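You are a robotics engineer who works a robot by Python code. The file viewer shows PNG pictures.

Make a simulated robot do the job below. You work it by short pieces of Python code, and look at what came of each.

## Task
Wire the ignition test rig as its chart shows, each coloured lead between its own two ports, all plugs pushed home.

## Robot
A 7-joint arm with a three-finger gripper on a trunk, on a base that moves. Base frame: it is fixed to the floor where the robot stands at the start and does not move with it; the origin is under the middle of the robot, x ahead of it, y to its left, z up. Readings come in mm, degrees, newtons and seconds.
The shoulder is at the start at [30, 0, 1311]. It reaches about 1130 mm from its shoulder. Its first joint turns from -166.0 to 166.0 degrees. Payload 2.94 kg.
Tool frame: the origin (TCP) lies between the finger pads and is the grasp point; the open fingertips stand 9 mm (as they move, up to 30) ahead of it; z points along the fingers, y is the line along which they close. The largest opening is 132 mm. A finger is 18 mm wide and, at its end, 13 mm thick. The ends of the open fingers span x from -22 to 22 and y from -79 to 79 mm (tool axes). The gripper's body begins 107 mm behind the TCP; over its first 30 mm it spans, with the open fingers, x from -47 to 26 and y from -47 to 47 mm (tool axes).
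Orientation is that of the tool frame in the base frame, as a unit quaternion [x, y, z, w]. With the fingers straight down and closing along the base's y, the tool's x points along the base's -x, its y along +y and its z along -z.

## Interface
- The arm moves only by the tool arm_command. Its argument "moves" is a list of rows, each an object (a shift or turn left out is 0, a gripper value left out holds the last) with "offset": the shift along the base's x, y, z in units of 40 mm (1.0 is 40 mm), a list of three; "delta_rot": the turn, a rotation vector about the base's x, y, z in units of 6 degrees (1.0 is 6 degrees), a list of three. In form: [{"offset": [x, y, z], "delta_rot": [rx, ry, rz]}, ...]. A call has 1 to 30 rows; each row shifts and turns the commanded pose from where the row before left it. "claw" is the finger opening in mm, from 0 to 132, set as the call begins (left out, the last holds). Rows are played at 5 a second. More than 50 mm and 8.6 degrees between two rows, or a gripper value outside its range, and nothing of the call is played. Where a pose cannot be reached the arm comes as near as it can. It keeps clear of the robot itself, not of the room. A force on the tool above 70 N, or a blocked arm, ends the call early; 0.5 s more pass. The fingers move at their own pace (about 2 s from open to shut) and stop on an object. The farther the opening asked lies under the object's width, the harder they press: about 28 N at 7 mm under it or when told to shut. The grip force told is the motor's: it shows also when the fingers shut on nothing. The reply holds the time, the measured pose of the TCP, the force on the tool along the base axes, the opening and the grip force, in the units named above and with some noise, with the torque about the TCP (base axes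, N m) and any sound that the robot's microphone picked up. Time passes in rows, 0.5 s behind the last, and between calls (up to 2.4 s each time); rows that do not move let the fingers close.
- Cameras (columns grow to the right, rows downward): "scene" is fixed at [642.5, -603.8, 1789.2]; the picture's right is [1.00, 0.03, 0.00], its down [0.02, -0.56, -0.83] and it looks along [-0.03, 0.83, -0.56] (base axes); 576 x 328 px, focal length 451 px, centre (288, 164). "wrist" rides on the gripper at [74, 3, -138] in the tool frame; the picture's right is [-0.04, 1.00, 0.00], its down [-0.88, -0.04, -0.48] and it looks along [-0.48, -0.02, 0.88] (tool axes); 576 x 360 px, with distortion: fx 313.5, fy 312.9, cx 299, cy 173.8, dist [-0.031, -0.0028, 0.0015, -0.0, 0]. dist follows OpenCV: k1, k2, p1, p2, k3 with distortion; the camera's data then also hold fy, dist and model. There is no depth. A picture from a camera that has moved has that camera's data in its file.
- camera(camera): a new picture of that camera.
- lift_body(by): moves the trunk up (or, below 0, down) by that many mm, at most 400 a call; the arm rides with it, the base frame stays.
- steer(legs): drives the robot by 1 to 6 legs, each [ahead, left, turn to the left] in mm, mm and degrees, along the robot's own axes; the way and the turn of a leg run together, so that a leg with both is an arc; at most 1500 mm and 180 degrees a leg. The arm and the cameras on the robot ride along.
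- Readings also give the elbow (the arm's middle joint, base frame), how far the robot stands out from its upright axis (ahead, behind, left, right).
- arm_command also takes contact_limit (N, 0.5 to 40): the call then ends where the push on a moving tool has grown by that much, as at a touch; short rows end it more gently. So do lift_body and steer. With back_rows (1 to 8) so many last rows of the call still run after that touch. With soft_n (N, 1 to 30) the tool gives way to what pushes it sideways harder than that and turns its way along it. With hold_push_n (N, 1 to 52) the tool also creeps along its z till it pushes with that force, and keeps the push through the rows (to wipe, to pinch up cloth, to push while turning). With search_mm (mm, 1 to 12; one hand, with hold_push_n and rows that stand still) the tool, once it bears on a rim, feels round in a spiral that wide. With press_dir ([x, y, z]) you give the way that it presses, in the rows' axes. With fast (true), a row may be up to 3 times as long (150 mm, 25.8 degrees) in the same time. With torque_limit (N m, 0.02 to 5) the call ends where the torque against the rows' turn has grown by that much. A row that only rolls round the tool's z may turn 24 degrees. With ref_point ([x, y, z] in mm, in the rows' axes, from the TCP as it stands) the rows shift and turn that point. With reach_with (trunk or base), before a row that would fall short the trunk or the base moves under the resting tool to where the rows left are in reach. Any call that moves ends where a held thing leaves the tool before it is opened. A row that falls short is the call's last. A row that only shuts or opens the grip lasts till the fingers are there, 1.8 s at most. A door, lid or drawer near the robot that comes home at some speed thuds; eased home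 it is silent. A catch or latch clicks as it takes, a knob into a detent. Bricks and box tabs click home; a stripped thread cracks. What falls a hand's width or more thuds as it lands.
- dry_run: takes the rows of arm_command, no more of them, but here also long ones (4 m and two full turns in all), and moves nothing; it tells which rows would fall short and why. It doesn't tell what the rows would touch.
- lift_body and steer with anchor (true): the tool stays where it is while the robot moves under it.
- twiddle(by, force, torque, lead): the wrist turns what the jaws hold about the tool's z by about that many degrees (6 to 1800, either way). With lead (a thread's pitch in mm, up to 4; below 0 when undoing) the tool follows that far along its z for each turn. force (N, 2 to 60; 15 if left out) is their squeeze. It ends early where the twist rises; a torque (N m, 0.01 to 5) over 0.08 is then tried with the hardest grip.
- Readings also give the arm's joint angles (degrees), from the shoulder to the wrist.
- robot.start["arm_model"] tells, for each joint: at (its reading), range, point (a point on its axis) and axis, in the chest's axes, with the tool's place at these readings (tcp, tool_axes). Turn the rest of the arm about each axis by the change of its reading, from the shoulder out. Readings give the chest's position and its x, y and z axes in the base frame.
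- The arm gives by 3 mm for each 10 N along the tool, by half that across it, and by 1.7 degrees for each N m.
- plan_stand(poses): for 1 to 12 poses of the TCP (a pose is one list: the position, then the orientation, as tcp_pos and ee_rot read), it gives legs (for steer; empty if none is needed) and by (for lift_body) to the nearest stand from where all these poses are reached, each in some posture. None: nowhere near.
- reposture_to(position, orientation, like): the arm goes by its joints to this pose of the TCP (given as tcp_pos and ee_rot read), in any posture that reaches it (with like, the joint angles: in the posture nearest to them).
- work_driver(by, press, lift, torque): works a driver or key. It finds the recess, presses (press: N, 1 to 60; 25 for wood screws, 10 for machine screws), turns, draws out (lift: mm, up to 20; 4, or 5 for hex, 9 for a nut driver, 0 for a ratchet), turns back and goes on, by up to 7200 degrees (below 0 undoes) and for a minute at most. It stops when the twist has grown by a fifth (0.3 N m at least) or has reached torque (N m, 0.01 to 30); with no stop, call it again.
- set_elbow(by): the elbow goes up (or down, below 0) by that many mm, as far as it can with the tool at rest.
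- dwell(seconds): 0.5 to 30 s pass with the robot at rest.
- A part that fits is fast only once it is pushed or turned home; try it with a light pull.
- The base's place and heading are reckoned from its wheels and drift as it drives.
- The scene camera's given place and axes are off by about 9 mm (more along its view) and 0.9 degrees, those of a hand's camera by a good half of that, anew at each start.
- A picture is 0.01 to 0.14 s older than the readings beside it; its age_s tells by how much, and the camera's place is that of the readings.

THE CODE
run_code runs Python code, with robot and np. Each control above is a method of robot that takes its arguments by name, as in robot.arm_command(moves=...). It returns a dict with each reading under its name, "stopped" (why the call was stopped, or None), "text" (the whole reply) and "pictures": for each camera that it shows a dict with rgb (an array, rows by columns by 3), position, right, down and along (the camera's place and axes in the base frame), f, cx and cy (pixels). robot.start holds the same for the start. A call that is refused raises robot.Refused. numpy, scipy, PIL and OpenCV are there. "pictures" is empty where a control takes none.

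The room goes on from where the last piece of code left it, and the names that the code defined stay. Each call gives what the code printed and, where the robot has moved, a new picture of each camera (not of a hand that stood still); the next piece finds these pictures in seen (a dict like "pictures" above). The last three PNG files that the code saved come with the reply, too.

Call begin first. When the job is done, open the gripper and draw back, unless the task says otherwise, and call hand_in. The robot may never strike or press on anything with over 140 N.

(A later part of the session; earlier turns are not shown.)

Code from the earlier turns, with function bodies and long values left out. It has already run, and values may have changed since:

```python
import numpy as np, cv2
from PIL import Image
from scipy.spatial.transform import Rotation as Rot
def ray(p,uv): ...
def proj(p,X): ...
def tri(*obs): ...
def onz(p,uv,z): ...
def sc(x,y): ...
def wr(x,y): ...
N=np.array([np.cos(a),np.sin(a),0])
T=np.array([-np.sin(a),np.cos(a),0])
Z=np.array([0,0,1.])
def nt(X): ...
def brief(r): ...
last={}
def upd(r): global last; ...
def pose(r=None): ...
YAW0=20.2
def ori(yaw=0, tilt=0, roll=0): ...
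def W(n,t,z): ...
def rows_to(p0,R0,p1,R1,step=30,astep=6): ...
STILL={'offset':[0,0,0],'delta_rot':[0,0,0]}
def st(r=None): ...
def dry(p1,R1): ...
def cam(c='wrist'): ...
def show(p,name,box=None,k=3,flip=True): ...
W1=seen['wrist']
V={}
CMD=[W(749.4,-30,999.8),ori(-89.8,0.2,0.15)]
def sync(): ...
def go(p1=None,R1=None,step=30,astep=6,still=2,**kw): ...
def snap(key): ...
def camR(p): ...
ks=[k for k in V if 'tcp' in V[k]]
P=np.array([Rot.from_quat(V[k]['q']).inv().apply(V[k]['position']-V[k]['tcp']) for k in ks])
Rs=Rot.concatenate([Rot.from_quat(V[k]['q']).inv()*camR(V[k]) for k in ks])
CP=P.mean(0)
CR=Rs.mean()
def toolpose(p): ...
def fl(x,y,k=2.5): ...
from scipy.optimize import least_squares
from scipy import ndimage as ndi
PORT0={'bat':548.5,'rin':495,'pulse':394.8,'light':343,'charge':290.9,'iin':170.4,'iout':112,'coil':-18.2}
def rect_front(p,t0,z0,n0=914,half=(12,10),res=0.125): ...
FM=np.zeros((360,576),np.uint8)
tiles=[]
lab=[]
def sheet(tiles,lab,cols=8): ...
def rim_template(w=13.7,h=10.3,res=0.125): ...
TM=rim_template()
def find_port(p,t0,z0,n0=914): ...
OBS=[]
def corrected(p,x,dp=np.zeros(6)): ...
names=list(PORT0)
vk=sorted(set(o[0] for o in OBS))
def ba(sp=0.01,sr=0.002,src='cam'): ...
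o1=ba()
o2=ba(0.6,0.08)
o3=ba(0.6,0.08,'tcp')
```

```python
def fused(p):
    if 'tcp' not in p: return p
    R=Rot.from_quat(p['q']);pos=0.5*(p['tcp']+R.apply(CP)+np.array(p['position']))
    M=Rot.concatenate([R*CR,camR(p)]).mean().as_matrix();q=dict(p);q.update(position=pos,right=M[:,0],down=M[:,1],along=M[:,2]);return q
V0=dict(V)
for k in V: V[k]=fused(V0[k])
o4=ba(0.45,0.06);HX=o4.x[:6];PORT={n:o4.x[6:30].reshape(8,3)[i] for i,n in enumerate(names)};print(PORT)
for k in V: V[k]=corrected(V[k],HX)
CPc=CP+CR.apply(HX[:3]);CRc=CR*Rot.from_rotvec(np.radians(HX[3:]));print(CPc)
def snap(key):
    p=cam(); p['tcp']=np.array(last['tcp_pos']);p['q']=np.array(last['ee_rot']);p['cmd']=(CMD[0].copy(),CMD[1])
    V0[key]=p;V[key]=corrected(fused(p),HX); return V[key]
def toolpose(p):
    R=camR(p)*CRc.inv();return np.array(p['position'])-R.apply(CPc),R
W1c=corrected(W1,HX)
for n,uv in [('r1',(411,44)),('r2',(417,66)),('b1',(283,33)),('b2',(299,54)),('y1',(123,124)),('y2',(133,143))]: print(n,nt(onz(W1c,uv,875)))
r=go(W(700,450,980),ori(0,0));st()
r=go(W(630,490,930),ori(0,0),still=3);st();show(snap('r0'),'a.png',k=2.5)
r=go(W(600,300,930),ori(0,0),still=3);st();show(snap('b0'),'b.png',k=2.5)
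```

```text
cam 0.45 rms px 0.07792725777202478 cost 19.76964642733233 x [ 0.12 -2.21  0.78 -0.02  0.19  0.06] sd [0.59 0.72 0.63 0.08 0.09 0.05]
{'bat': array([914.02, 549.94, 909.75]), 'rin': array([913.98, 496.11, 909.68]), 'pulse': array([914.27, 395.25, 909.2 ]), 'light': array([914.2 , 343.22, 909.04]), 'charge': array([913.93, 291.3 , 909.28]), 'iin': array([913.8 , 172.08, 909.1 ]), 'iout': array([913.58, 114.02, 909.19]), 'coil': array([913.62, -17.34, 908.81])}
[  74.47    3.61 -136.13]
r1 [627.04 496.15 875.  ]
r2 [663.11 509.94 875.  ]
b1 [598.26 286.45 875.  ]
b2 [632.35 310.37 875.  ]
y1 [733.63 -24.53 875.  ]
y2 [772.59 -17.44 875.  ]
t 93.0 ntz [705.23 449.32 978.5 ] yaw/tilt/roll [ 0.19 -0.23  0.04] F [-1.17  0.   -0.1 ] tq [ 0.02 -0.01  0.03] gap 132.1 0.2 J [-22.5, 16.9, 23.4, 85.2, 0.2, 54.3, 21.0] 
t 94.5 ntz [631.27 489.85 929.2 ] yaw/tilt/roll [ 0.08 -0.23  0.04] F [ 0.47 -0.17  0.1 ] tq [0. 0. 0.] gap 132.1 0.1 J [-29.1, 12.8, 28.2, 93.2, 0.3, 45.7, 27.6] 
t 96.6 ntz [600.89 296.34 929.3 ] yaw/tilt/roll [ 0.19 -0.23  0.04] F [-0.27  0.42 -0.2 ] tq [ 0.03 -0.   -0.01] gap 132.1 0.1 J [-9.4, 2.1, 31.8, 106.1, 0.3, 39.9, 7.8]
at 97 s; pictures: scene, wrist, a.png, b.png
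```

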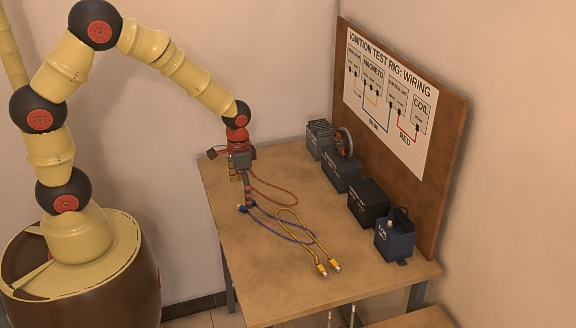

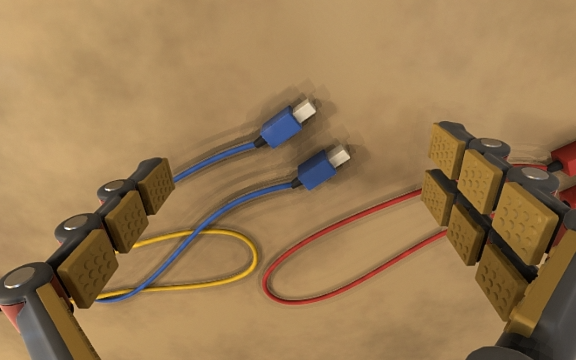

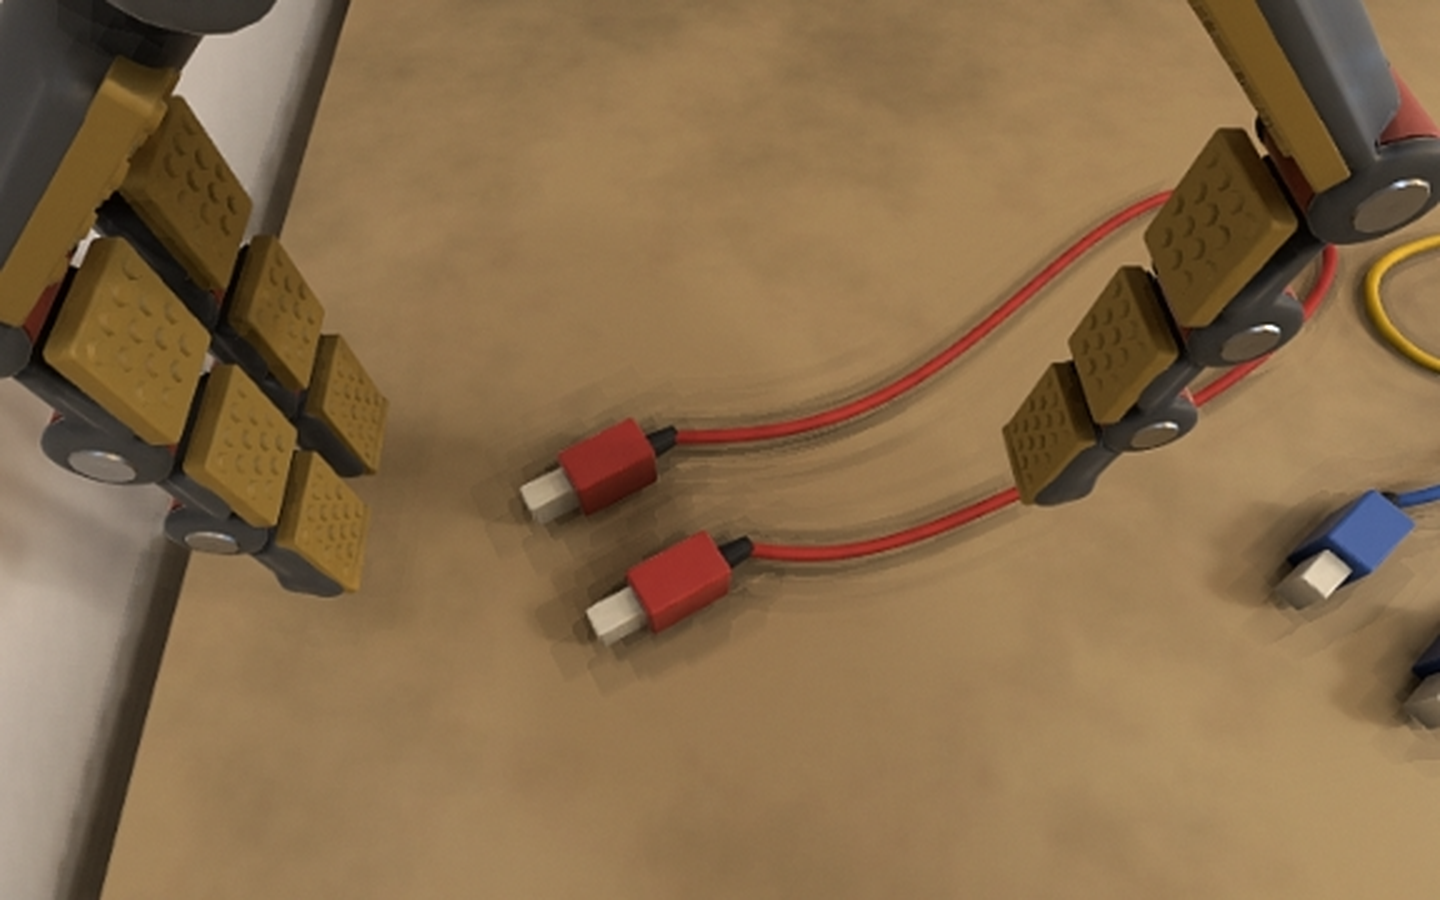

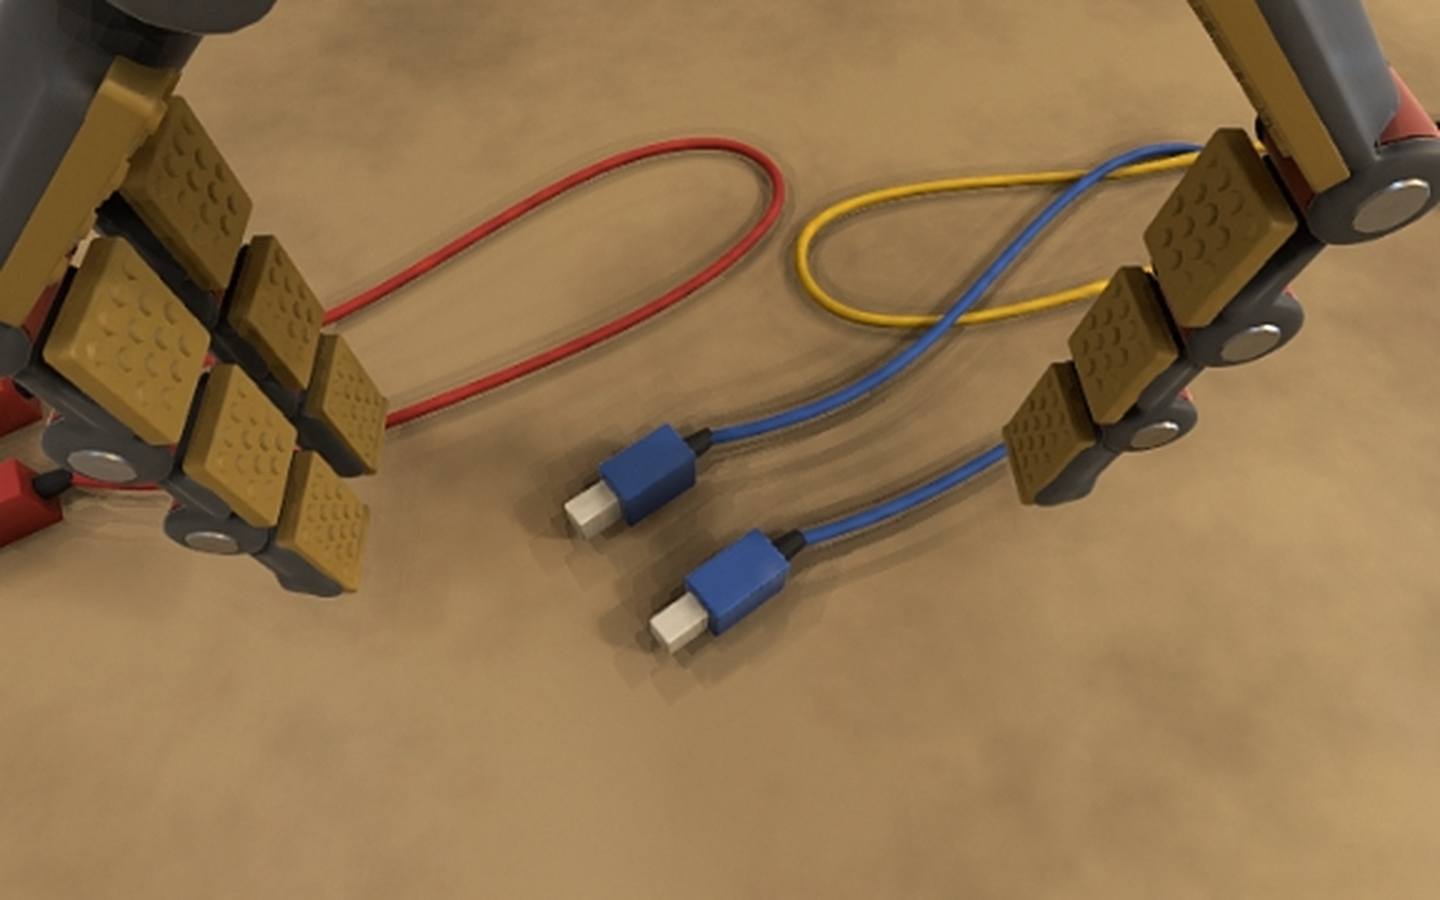

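```python
r=go(W(612,315,915),ori(-55,15),still=3);st();snap('b1')
r=go(W(645,500,915),ori(-65,10),still=3);st();snap('r1')
r=go(W(645,500,940),ori(30,0),still=1);st()
r=go(W(645,505,915),ori(115,0),still=3);st();snap('r2')
r=go(W(615,300,915),ori(125,0),still=3);st();snap('b2')
def crop(p,X,h=45,k=8,flip=True):
    c=proj(p,X)[0];x0,y0=int(c[0])-h,int(c[1])-h
    M=np.array([[1/k,0,x0],[0,1/k,y0]]);im=cv2.warpAffine(p['rgb'],M,(2*h*k,2*h*k),flags=cv2.INTER_CUBIC|cv2.WARP_INVERSE_MAP)
    return im[::-1,::-1].copy() if flip else im
Image.fromarray(np.vstack([np.hstack([crop(V[k],W(615,300,872),60,6) for k in ['b1','b2']]),np.hstack([crop(V[k],W(645,503,872),60,6) for k in ['r1','r2']])])).save('a.png')
```

```text
t 99.5 ntz [614.14 313.84 913.5 ] yaw/tilt/roll [-54.93  15.13   0.15] F [-0.23 -0.34  0.9 ] tq [ 0.02 -0.04  0.02] gap 132.1 0.0 J [-19.3, -0.7, 38.7, 104.3, -25.2, 35.5, 93.5] 
t 101.6 ntz [645.54 497.07 911.8 ] yaw/tilt/roll [-64.76  10.05   0.28] F [-0.44 -0.05  0.7 ] tq [ 0.02 -0.01  0.02] gap 132.1 0.1 J [-33.9, 14.1, 33.7, 86.6, -13.7, 47.3, 107.0] 
t 105.4 ntz [648.16 499.84 938.8 ] yaw/tilt/roll [29.96 -0.26 -0.01] F [ 0.34 -0.23 -0.2 ] tq [-0.   -0.01 -0.01] gap 132.1 0.1 J [-29.3, 13.3, 30.2, 88.1, 0.1, 48.3, -1.9] 
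t 109.0 ntz [648.83 504.28 911.3 ] yaw/tilt/roll [114.77  -0.11   0.57] F [ 0.42 -0.58  0.5 ] tq [ 0.03 -0.    0.03] gap 132.1 0.0 J [-29.7, 15.4, 31.3, 87.4, 0.0, 46.1, -86.4] 
t 111.3 ntz [614.48 297.09 914.  ] yaw/tilt/roll [124.89  -0.11  -0.03] F [ 0.23  0.34 -1.1 ] tq [ 0.   -0.04  0.02] gap 132.1 0.0 J [-9.6, 2.8, 35.6, 102.1, 0.0, 39.3, -116.4]
at 111 s; pictures: scene, wrist, a.png
```

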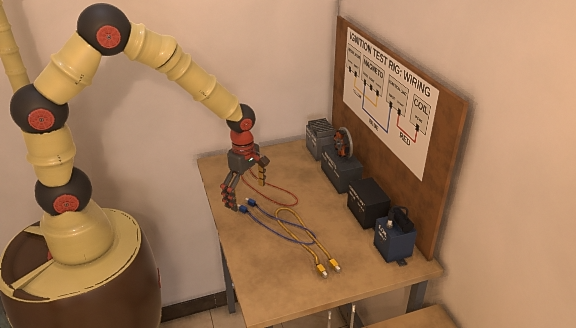

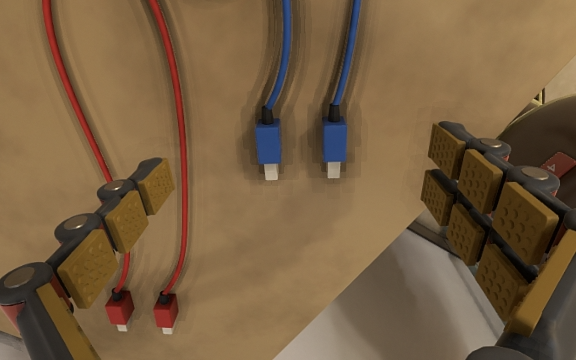

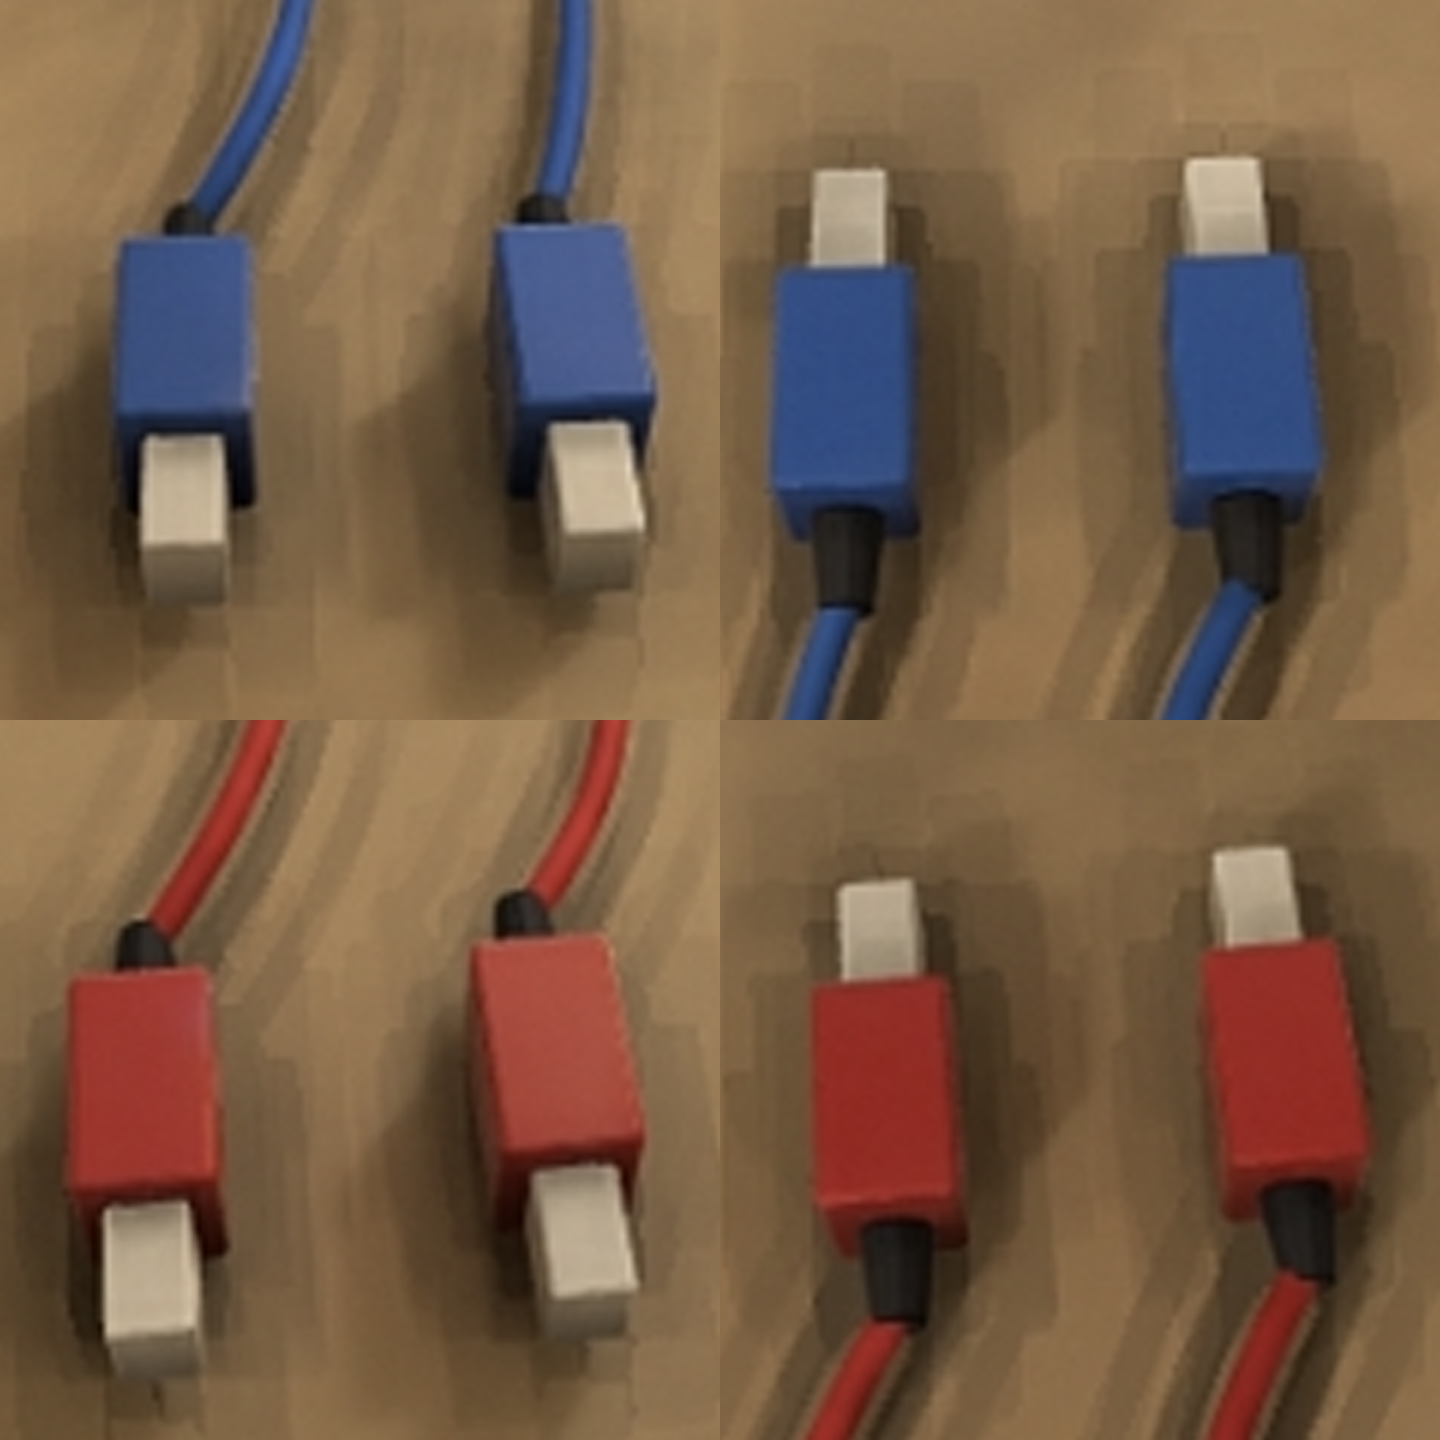

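```python
def uncrop(p,X,xy,h=45,k=8):
    c=proj(p,X)[0];x0,y0=int(c[0])-h,int(c[1])-h
    return np.array([x0+(2*h*k-1-xy[0])/k,y0+(2*h*k-1-xy[1])/k])
# point code: (station, side, level, part) ; station r=rear f=front t=tip ; side +1 = plug's left
def ppt(code,d):
    L,Wd,H,nl,nw,nh=d; s,side,lev,part=code
    x={'r':-L/2,'f':L/2,'t':L/2+nl}[s]
    return np.array([x,side*(Wd if part=='b' else nw)/2,lev*(H if part=='b' else nh)/2])
ob=[]
def add(view,X,off,pl,items):
    for code,xy in items: ob.append((view,pl,code,uncrop(V[view],X,(xy[0]-off[0],xy[1]-off[1]),60,6)))
XB=W(615,300,872);XR=W(645,503,872)
add('b1',XB,(0,0),0,[(('r',-1,1,'b'),(120,239)),(('r',1,1,'b'),(248,237)),(('f',-1,1,'b'),(117,418)),(('f',1,1,'b'),(252,415)),(('f',-1,-1,'b'),(122,507)),(('f',1,-1,'b'),(257,503)),(('f',-1,1,'n'),(144,435)),(('f',1,1,'n'),(224,433)),(('t',-1,1,'n'),(141,542)),(('t',1,1,'n'),(227,540)),(('t',-1,-1,'n'),(146,604)),(('t',1,-1,'n'),(228,601))])
add('b1',XB,(0,0),1,[(('r',-1,1,'b'),(497,227)),(('r',1,1,'b'),(622,224)),(('f',-1,1,'b'),(519,403)),(('f',1,1,'b'),(657,400)),(('f',-1,-1,'b'),(510,497)),(('f',-1,1,'n'),(549,423)),(('f',1,1,'n'),(627,421)),(('t',-1,1,'n'),(559,531)),(('t',1,1,'n'),(646,529)),(('t',-1,-1,'n'),(551,592)),(('t',1,-1,'n'),(632,589))])
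add('b2',XB,(720,0),1,[(('f',1,1,'b'),(777,268)),(('f',-1,1,'b'),(910,266)),(('r',1,1,'b'),(771,489)),(('r',-1,1,'b'),(914,485)),(('r',1,-1,'b'),(785,538)),(('r',-1,-1,'b'),(920,535)),(('t',1,1,'n'),(814,170)),(('t',-1,1,'n'),(887,169))])
add('b2',XB,(720,0),0,[(('f',1,1,'b'),(1168,257)),(('f',-1,1,'b'),(1300,254)),(('r',1,1,'b'),(1178,477)),(('r',-1,1,'b'),(1322,473)),(('r',1,-1,'b'),(1173,528)),(('r',-1,-1,'b'),(1306,523)),(('t',1,1,'n'),(1185,158)),(('t',-1,1,'n'),(1260,157))])
def plugR(yaw,pitch=0,roll=0): return Rot.from_euler('ZYX',[YAW0+yaw,pitch,roll],degrees=True)
def f(x):
    e=[]
    for view,pl,code,uv in ob:
        q=x[7+3*pl:10+3*pl];e.append(proj(V[view],W(q[0],q[1],x[6])+plugR(q[2]).apply(ppt(code,x[:6])))[0]-uv)
    return np.ravel(e)
o=least_squares(f,[24,14,14,12,8,8,870,632,310,125,598,286,125]);print(o.x,np.sqrt((o.fun**2).mean()))
```

```text
[ 23.91  13.83  15.69  12.93   8.06  10.8  867.3  630.53 307.74 123.86 597.27 285.04 123.53] 0.44827687331621346
at 111 s; pictures: none, as the robot has not moved
```

```python
r=go(W(615,300,960),ori(35,0),still=1);st()
r=go(W(700,330,905),ori(35,40),still=3);st();p=snap('b3')
show(p,'b.png',k=2.5)
def ortho(p,z=862,nr=(480,930),tr=(-140,640),res=0.55,grid=50):
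    ns=np.arange(nr[1],nr[0],-res);ts=np.arange(tr[1],tr[0],-res);TT,NN=np.meshgrid(ts,ns)
    X=NN.reshape(-1,1)*N+TT.reshape(-1,1)*T+z*Z
    uv=proj(p,X).astype(np.float32).reshape(*TT.shape,2)
    im=cv2.remap(p['rgb'],uv[...,0],uv[...,1],cv2.INTER_CUBIC)
    for n in range(int(np.ceil(nr[0]/grid))*grid,int(nr[1]),grid):
        y=int((nr[1]-n)/res);cv2.putText(im,str(n),(0,y+4),0,0.45,(255,255,255),1)
        for t in range(int(np.ceil(tr[0]/grid))*grid,int(tr[1]),grid):
            x=int((tr[1]-t)/res);cv2.drawMarker(im,(x,y),(255,255,255),0,6,1)
    for t in range(int(np.ceil(tr[0]/grid))*grid,int(tr[1]),grid):
        cv2.putText(im,str(t),(int((tr[1]-t)/res)-12,12),0,0.45,(255,255,255),1)
    return im
Image.fromarray(ortho(W1c)).save('a.png')
```

```text
t 114.9 ntz [616.26 298.46 958.7 ] yaw/tilt/roll [34.83 -0.15  0.21] F [ 0.59 -0.43  0.4 ] tq [0.04 0.04 0.01] gap 132.1 0.2 J [-9.5, 0.1, 32.8, 102.0, 0.3, 44.9, -26.8] 
t 117.1 ntz [700.27 328.4  903.1 ] yaw/tilt/roll [35.15 40.08  0.12] F [ 0.02 -0.54  0.3 ] tq [-0.02 -0.    0.01] gap 132.1 0.1 J [-1.3, -23.7, 79.7, 83.8, 76.5, 22.4, -103.6]
at 117 s; pictures: scene, wrist, b.png, a.png
```

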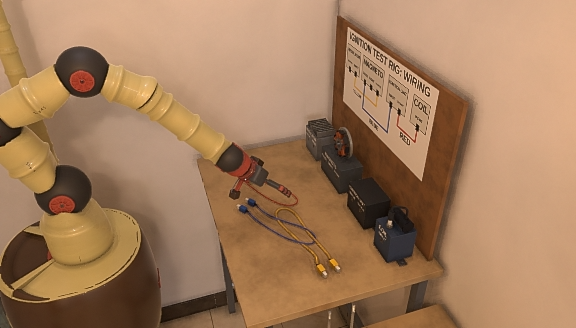

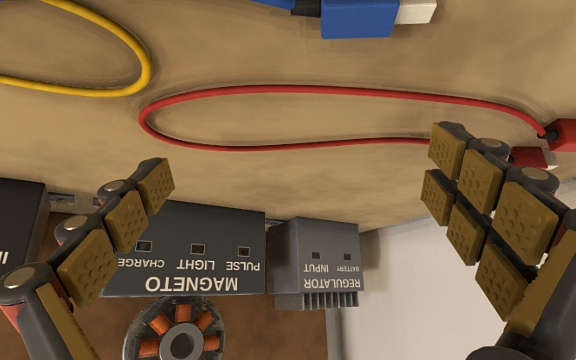

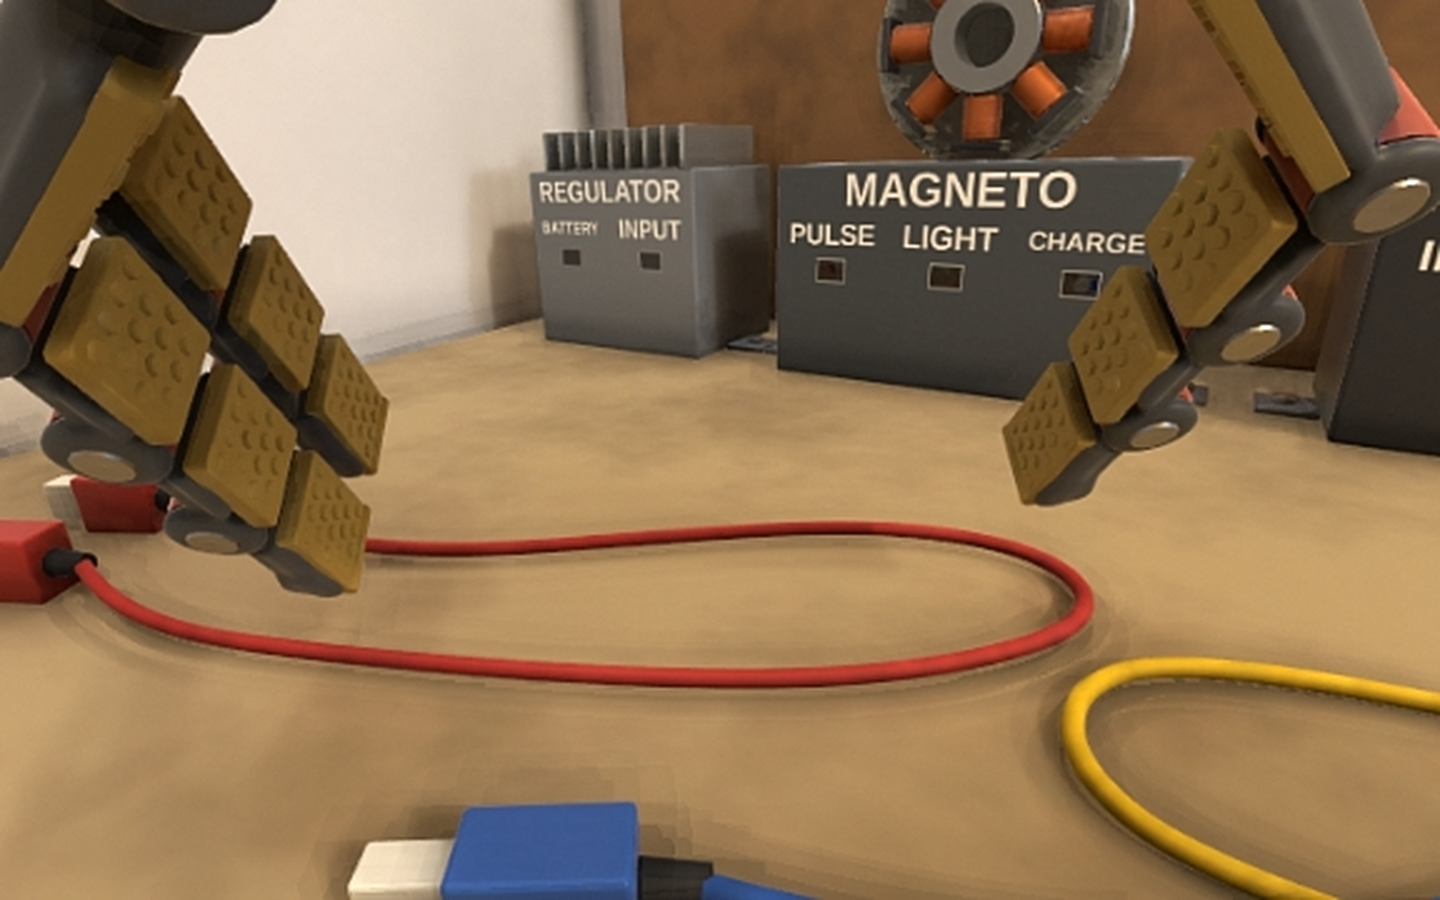

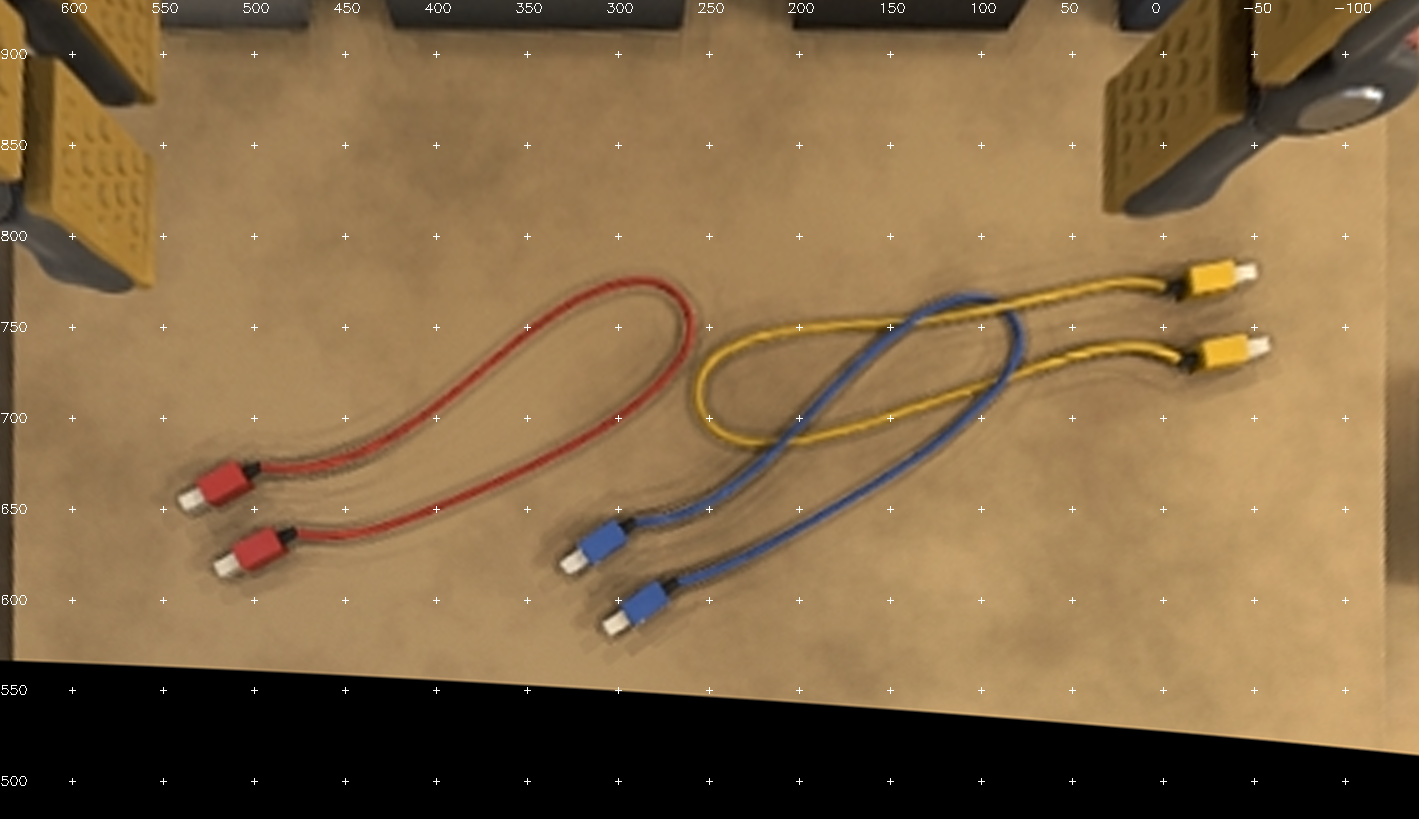

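```python
r=go(W(680,316,925),ori(35,30),still=3);st();p=snap('b4')
DIM=[24,14,16,13,8,11.3]
def wire(im,p,X,R,d,tf):
    for part,(s0,s1) in [('b',('r','f')),('n',('f','t'))]:
        pts={(s,a,b):tf(proj(p,X+R.apply(ppt((s,a,b,part),d)))[0]) for s in(s0,s1) for a in(-1,1) for b in(-1,1)}
        for k1 in pts:
            for k2 in pts:
                if k1<k2 and sum(x!=y for x,y in zip(k1,k2))==1: cv2.line(im,tuple(np.round(pts[k1]*16).astype(int)),tuple(np.round(pts[k2]*16).astype(int)),(0,255,0),1,cv2.LINE_AA,4)
def overlay(p,X,R,d=DIM,h=45,k=8,C=None):
    C=X if C is None else C
    im=crop(p,C,h,k);c=proj(p,C)[0];x0,y0=int(c[0])-h,int(c[1])-h
    wire(im,p,X,R,d,lambda uv:np.array([2*h*k-1-(uv[0]-x0)*k,2*h*k-1-(uv[1]-y0)*k]));return im
X=W(630.5,307.7,867.3)
Image.fromarray(np.hstack([crop(p,X,70,5),overlay(p,X,plugR(123.9),h=70,k=5)])).save('a.png')
r=go(W(680,330,960),ori(35,0),still=1);st()
```

```text
t 118.2 ntz [679.79 314.73 922.8 ] yaw/tilt/roll [35.08 30.01  0.11] F [-0.52  0.62 -0.2 ] tq [0.06 0.01 0.  ] gap 132.1 0.0 J [-2.4, -12.1, 55.9, 97.6, 52.8, 20.7, -81.1] 
t 119.6 ntz [681.59 329.19 956.2 ] yaw/tilt/roll [35.34 -0.15  0.21] F [0.72 0.8  0.8 ] tq [-0.   -0.01 -0.04] gap 132.1 0.1 J [-11.6, 11.1, 26.5, 94.6, 0.3, 47.6, -25.0]
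at 120 s; pictures: scene, wrist, a.png
```

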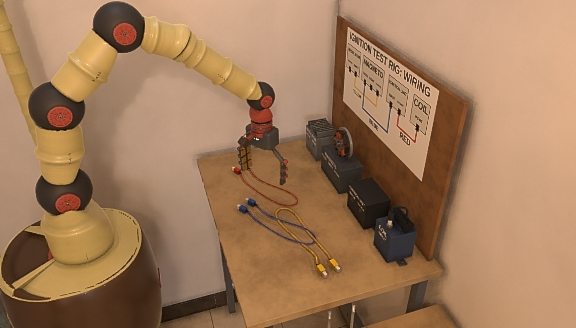

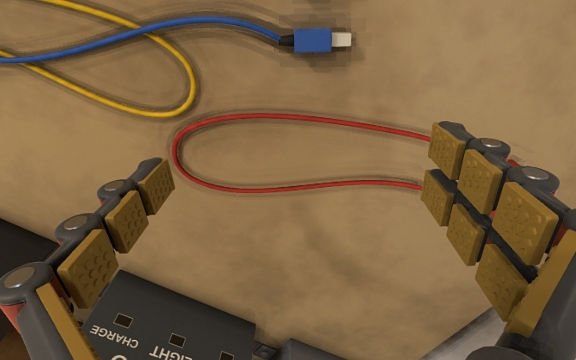

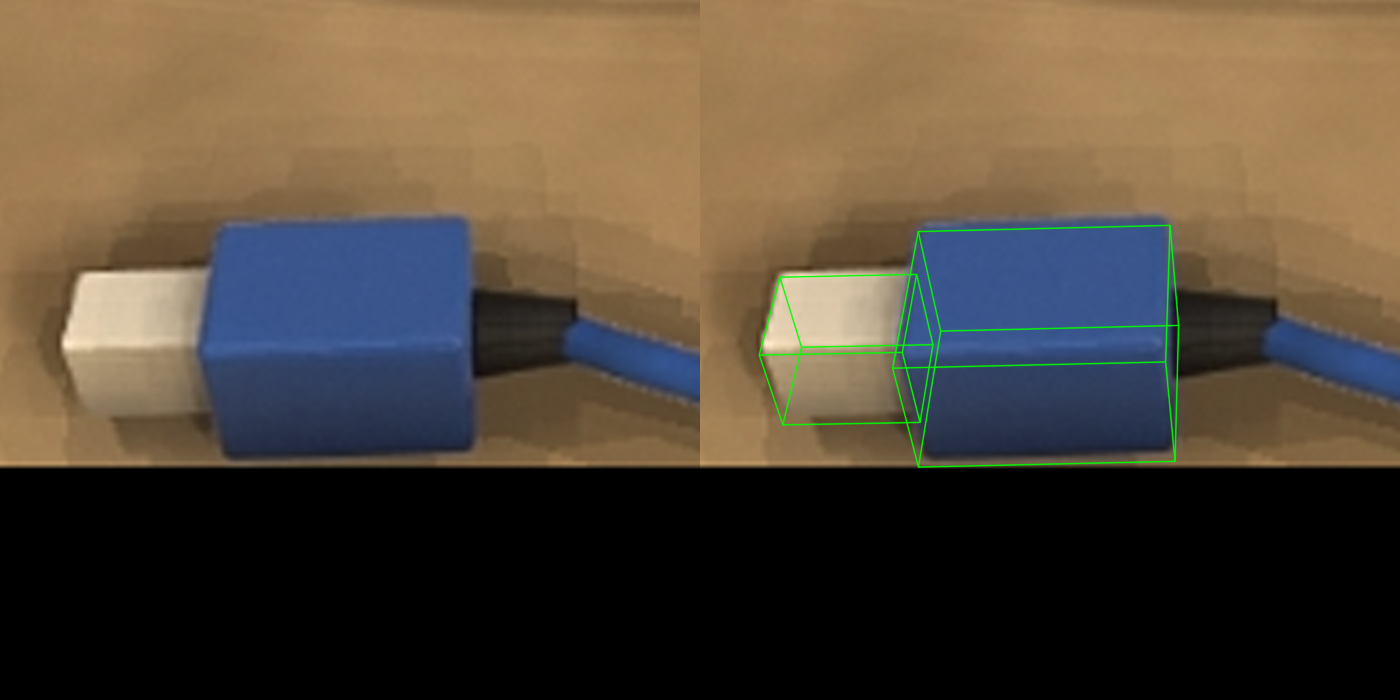

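```python
r=go(W(790,470,905),ori(0,0),claw=16,still=8);st();p=snap('g16');print(nt(toolpose(p)[0]))
r=go(W(790,470,860),step=2,still=0,contact_limit=3);st();print(r['text'])
r=upd(robot.dwell(seconds=1));st();print(r.get('mean force'));p=snap('touch');print(nt(toolpose(p)[0]))
show(p,'a.png',box=(200,60,400,260),k=5)
```

```text
t 122.6 ntz [790.86 468.64 902.4 ] yaw/tilt/roll [-0.05 -0.21  0.15] F [ 0.09 -0.03  0.1 ] tq [ 0.04 -0.01 -0.01] gap 15.8 0.2 J [-21.4, 33.6, 21.2, 71.3, 0.4, 53.7, 20.0] 
[790.71 468.57 902.45]
STOPPED stopped in row 9: the force on the tool changed by as much as was asked; the commanded pose now lies on the row's line, as far along as the tool got
t 125.0 ntz [791.7  469.18 887.9 ] yaw/tilt/roll [-0.05 -0.21  0.15] F [0.27 0.43 0.9 ] tq [ 0.01 -0.01 -0.02] gap 15.8 0.1 J [-21.4, 34.5, 21.6, 71.0, 0.4, 52.6, 20.0] stopped in row 9: the force on the tool changed by as much as was asked; the commanded pose now lies on the row's line, as far along as the tool got
time_s: 125.0
tcp_pos: [581.0, 713.7, 887.9]
ee_rot: [-0.175, 0.985, 0.001, -0.002]
force: [0.1, 0.5, 0.9]
torque: [0.01, -0.01, -0.02]
finger_gap: 15.8
finger_force: 0.1
joint angles: [-21.4, 34.5, 21.6, 71.0, 0.4, 52.6, 20.0]
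elbow: [309.9, 477.8, 1379.3]
joints allow a turn about the tool's z of: [150.0, -190.0]
trunk travel left (down, up): [-167.0, 373.0]
robot x, y, heading: [21.8, 251.2, 18.8]
stands out: [741.0, 277.0, 315.0, 270.0]
chest position: [29.1, 256.4, 1103.1]
chest axes: [[0.9453, 0.3262, -0.0056], [-0.3262, 0.9453, -0.003], [0.0044, 0.0046, 1.0]]
stopped in row 9: the force on the tool changed by as much as was asked; the commanded pose now lies on the row's line, as far along as the tool got
t 126.0 ntz [791.67 469.09 887.9 ] yaw/tilt/roll [-0.05 -0.21  0.15] F [0.61 0.2  0.7 ] tq [ 0.02 -0.02 -0.01] gap 15.8 0.1 J [-21.4, 34.5, 21.6, 71.1, 0.4, 52.6, 20.0] 
[0.0, -0.13, -0.02]
[791.32 468.78 887.93]
at 126 s; pictures: scene, wrist, a.png
```

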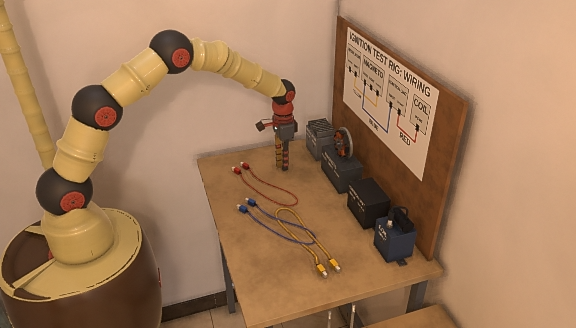

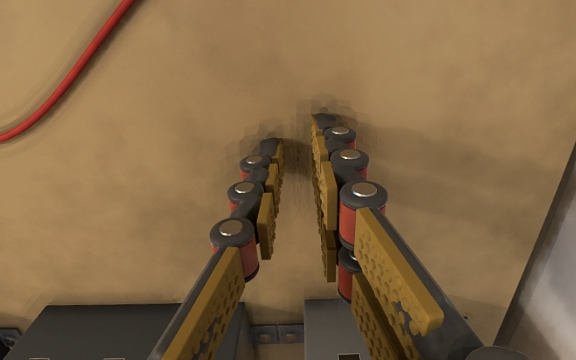

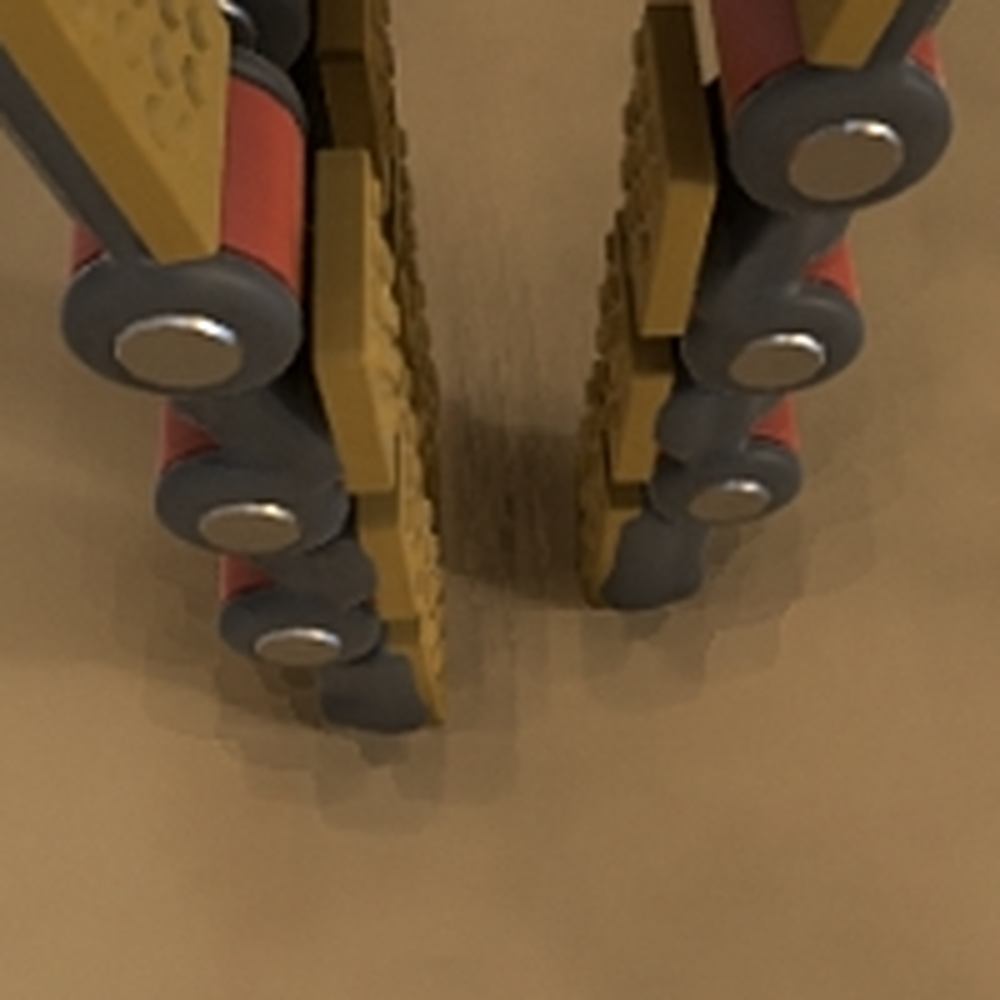

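```python
def mf(sec=1.0):
    r=upd(robot.dwell(seconds=sec));return nt(np.array(r['mean force']))
for i in range(3):
    r=go(CMD[0]-Z*0.7,still=2);print(nt(CMD[0]),nt(pose()[0]),mf())
r=go(CMD[0]+Z*20,step=10,still=2);st()
TC=dict(V['touch']);M=CRc.as_matrix();TC.update(position=CPc,right=M[:,0],down=M[:,1],along=M[:,2])
for pt in [(9,-8,28.5),(22,8,28.5),(-9,-8,28.5),(-22,8,28.5),(9,-21,28.5),(22,21,28.5)]:
    uv=proj(TC,pt)[0];print(pt,uv,'in zoom',(400-uv[0]-.5)*5,(260-uv[1]-.5)*5)
```

```text
[791.7  469.18 887.2 ] [791.61 469.22 887.8 ] [ 0.17 -0.85  2.53]
[791.7  469.18 886.5 ] [791.61 469.22 887.8 ] [ 0.23 -0.89  2.3 ]
[791.7  469.18 885.8 ] [791.61 469.22 887.8 ] [-0.33 -1.69  4.33]
t 132.2 ntz [790.94 470.   906.7 ] yaw/tilt/roll [-0.05 -0.21  0.15] F [-0.29 -0.21  0.9 ] tq [0.02 0.02 0.02] gap 15.8 0.2 J [-21.4, 33.3, 21.0, 71.2, 0.4, 54.2, 20.0] 
(9, -8, 28.5) [282.51 137.67] in zoom 584.9462270242304 609.1399272605868
(22, 8, 28.5) [310.36 114.17] in zoom 445.6839085929343 726.6442561680983
(-9, -8, 28.5) [284.56 166.11] in zoom 574.6903509219308 466.96598370067363
(-22, 8, 28.5) [312.21 184.08] in zoom 436.4567772954902 377.09593798965926
(9, -21, 28.5) [259.48 138.63] in zoom 700.0978643517055 604.3505202802703
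(22, 21, 28.5) [334.35 113.19] in zoom 325.73512219637394 731.5326236829164
at 132 s; pictures: scene, wrist
```

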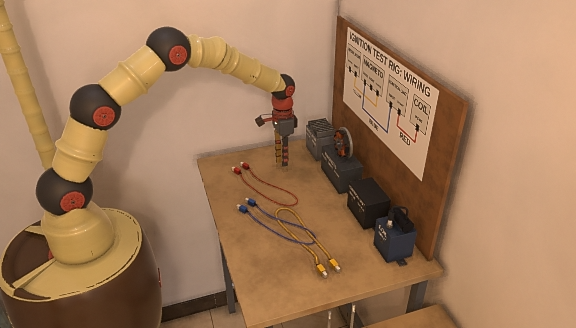

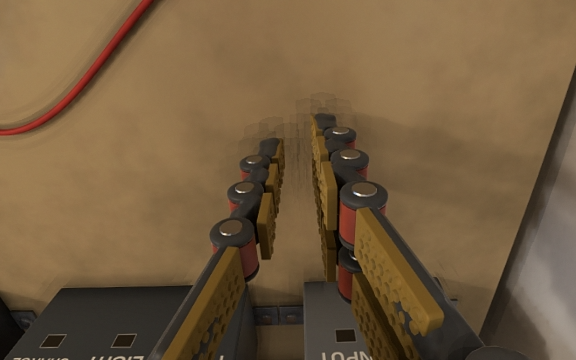

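```python
ZT=859.4;TIP=28.4
import itertools
def boxpts(lo,hi): return np.array(list(itertools.product(*zip(lo,hi))),float)
def plugboxes(flat):
    w,h,nw,nh=(16,14,11.3,8) if flat else (14,16,8,11.3)
    return [((-12,-w/2,-h/2),(12,w/2,h/2)),((12,-nw/2,-nh/2),(25,nw/2,nh/2)),((-22,-3.5,-3.5),(-12,3.5,3.5))]
def hull(p,P3): return cv2.convexHull(proj(p,P3).astype(np.float32))
def fingerhulls(p,gap):
    tp,R=toolpose(p);H=[]
    for x0,x1,sg in[(4,22,1),(-22,-4,1),(-9,9,-1)]:
        y0,y1=sorted([sg*gap/2,sg*(gap/2+15)]);H.append(hull(p,tp+R.apply(boxpts((x0,y0,-45),(x1,y1,TIP)))))
    return H
def edge_samples(p,X,R,flat,occl=(),parts=(0,1)):
    B=plugboxes(flat);cl=R.inv().apply(p['position']-X);H=[hull(p,X+R.apply(boxpts(*b))) for b in B];out=[]
    for bi in parts:
        lo,hi=map(np.array,B[bi])
        for ax in range(3):
            a1,a2=[a for a in range(3) if a!=ax]
            for s1,s2 in itertools.product((0,1),(0,1)):
                v1=(cl[a1]>hi[a1]) if s1 else (cl[a1]<lo[a1]);v2=(cl[a2]>hi[a2]) if s2 else (cl[a2]<lo[a2])
                if v1==v2: continue
                for u in np.arange(lo[ax]+1.2,hi[ax]-1.1,0.8):
                    q=np.zeros(3);q[ax]=u;q[a1]=(hi if s1 else lo)[a1];q[a2]=(hi if s2 else lo)[a2]
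                    d=np.zeros(3);d[ax]=1
                    uv=proj(p,[X+R.apply(q),X+R.apply(q+0.2*d)]);tg=uv[1]-uv[0];tg/=np.linalg.norm(tg)+1e-9
                    if not(4<uv[0,0]<571 and 4<uv[0,1]<355): continue
                    if any(cv2.pointPolygonTest(h,tuple(map(float,uv[0])),True)>-1.0 for j,h in enumerate(H) if j!=bi): continue
                    if any(cv2.pointPolygonTest(h,tuple(map(float,uv[0])),True)>-1.5 for h in occl): continue
                    out.append((q,uv[0],np.array([-tg[1],tg[0]])))
    return out
def fitplug(views,x0,flat,sig=(50,50,0.4,30,0.3,0.3),frame=None,occl=None,rng=(5,3,2,1.5),parts=(0,1)):
    # x = n,t,z,yaw,pitch,roll (table axes) or, with frame, offsets in a given frame
    def XR(x):
        if frame is None: return W(*x[:3]),plugR(*x[3:])
        return frame[0]+frame[1].apply(x[:3]),frame[1]*Rot.from_euler('ZYX',x[3:],degrees=True)
    x=np.array(x0,float);x0=x.copy();labs=[cv2.cvtColor(p['rgb'].astype(np.float32)/255,cv2.COLOR_RGB2Lab) for p in views]
    for rg in rng:
        X,R=XR(x);D=[]
        for p,lab_ in zip(views,labs):
            S=edge_samples(p,X,R,flat,occl or(),parts)
            if not S: continue
            q=np.array([s[0] for s in S]);uv=np.array([s[1] for s in S]);nm=np.array([s[2] for s in S])
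            ss=np.arange(-rg-0.5,rg+0.51,0.1);G=(uv[:,None,:]+ss[None,:,None]*nm[:,None,:])
            prof=np.stack([ndi.map_coordinates(lab_[...,c],[G[...,1],G[...,0]],order=3,mode='nearest') for c in range(3)],-1)
            g=np.linalg.norm(prof[:,10:]-prof[:,:-10],axis=2);s2=ss[5:-5];g=g*np.exp(-s2**2/(2*(1.5*rg)**2))
            j=g.argmax(1);ok=g.max(1)>3
            D.append((p,q[ok],(uv+s2[j][:,None]*nm)[ok],nm[ok]))
        def f(x):
            X,R=XR(x);return np.r_[np.concatenate([((proj(p,X+R.apply(q))-m)*nm).sum(1) for p,q,m,nm in D])/1.0,(x-x0)/np.array(sig)]
        o=least_squares(f,x,loss='soft_l1',f_scale=0.6);x=o.x
    e=o.fun[:-6];return x,np.sqrt(np.mean(e**2)),len(e),XR(x)
def DIMS(flat): return [24,16,14,13,11.3,8] if flat else [24,14,16,13,8,11.3]
ims=[]
for k in ['b0','b1','b2']:
    x,e,n_,(X,R)=fitplug([V[k]],[630,308,867.4,124,0,0],False);print(k,x,e,n_);ims.append(overlay(V[k],X,R,h=35,k=6))
    x,e,n_,(X,R)=fitplug([V[k]],[630,308,866.4,124,0,0],True);print(' flat',x,e,n_)
Image.fromarray(np.hstack(ims)).save('a.png')
```

```text
b0 [630.33 308.71 866.66 124.47   0.01   0.01] 0.4781837953132753 132
 flat [633.76 309.3  859.85 123.86  -0.    -0.1 ] 0.5760693354485698 131
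b1 [630.76 308.12 867.31 124.21   0.    -0.16] 0.30856654808580236 131
 flat [633.14 305.21 862.07 127.41   0.11  -0.06] 0.9874214569689147 125
b2 [630.18 308.   866.71 123.99   0.07  -0.16] 0.3443684065558427 137
 flat [628.2  312.29 859.57 122.7   -0.    -1.22] 0.6523756233138058 129
at 132 s; pictures: a.png
```

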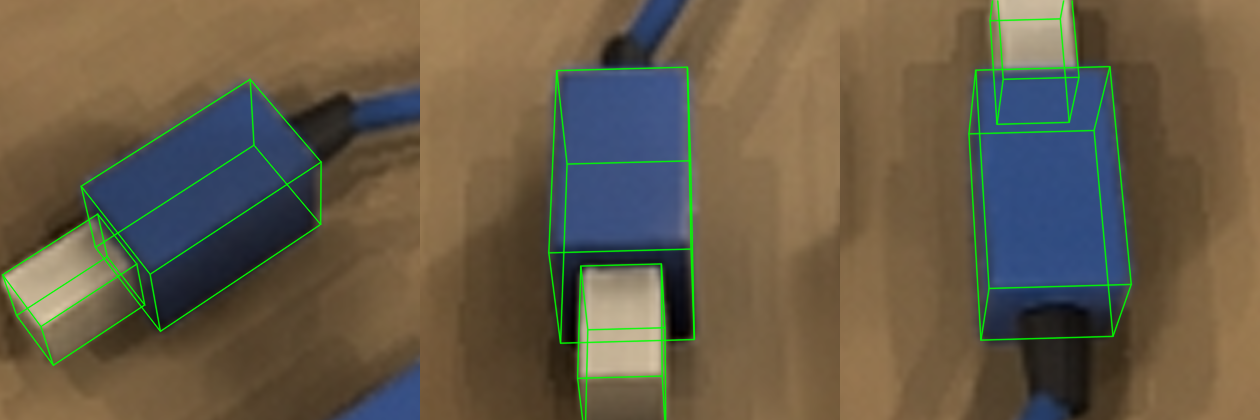

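```python
def meas():
    p=snap('_');return toolpose(p)
def fine(p1,R1=None,tol=0.6,it=3,**kw):
    # go there, then trim the command by the measured error
    p1=np.array(p1,float);R1=CMD[1] if R1 is None else R1
    r=go(p1,R1,still=3,**kw)
    for i in range(it):
        e=p1-meas()[0]
        if np.linalg.norm(e)<tol: break
        r=go(CMD[0]+0.9*e,still=3)
    return r
def rel(d,**kw): return go(CMD[0]+np.array(d,float),**kw)
def claw(g,n=5):
    return upd(robot.arm_command(moves=[STILL]*n,claw=g))
SIGT=(50,50,0.05,30,0.05,0.05)
r=go(W(720,380,960),ori(60,0),claw=40,still=0)
r=go(W(630.4,308.2,935),ori(124,0));st()
r=fine(W(630.4,308.2,915),ori(124,0));st()
p=snap('B2a');x,e,n_,(X,R)=fitplug([p],[630.4,308.2,867.4,124,0,0],False,SIGT,occl=fingerhulls(p,40));print(x,e,n_,nt(toolpose(p)[0]))
Image.fromarray(overlay(p,X,R,h=70,k=6)).save('a.png')
```

```text
t 137.6 ntz [629.55 307.64 933.5 ] yaw/tilt/roll [124.27   0.07   0.14] F [-0.94  1.2   0.  ] tq [-0.01 -0.02  0.  ] gap 39.6 0.0 J [-10.4, 5.3, 30.5, 102.0, 0.2, 42.1, -115.1] 
t 141.2 ntz [629.35 307.39 915.8 ] yaw/tilt/roll [124.16   0.07   0.14] F [-0.31 -0.84  0.4 ] tq [-0.01  0.   -0.04] gap 39.6 0.0 J [-10.3, 6.5, 31.6, 101.9, 0.2, 39.9, -115.1] 
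[630.06 308.46 867.4  124.22  -0.    -0.  ] 0.21391523683981198 138 [629.86 307.09 916.39]
at 141 s; pictures: scene, wrist, a.png
```

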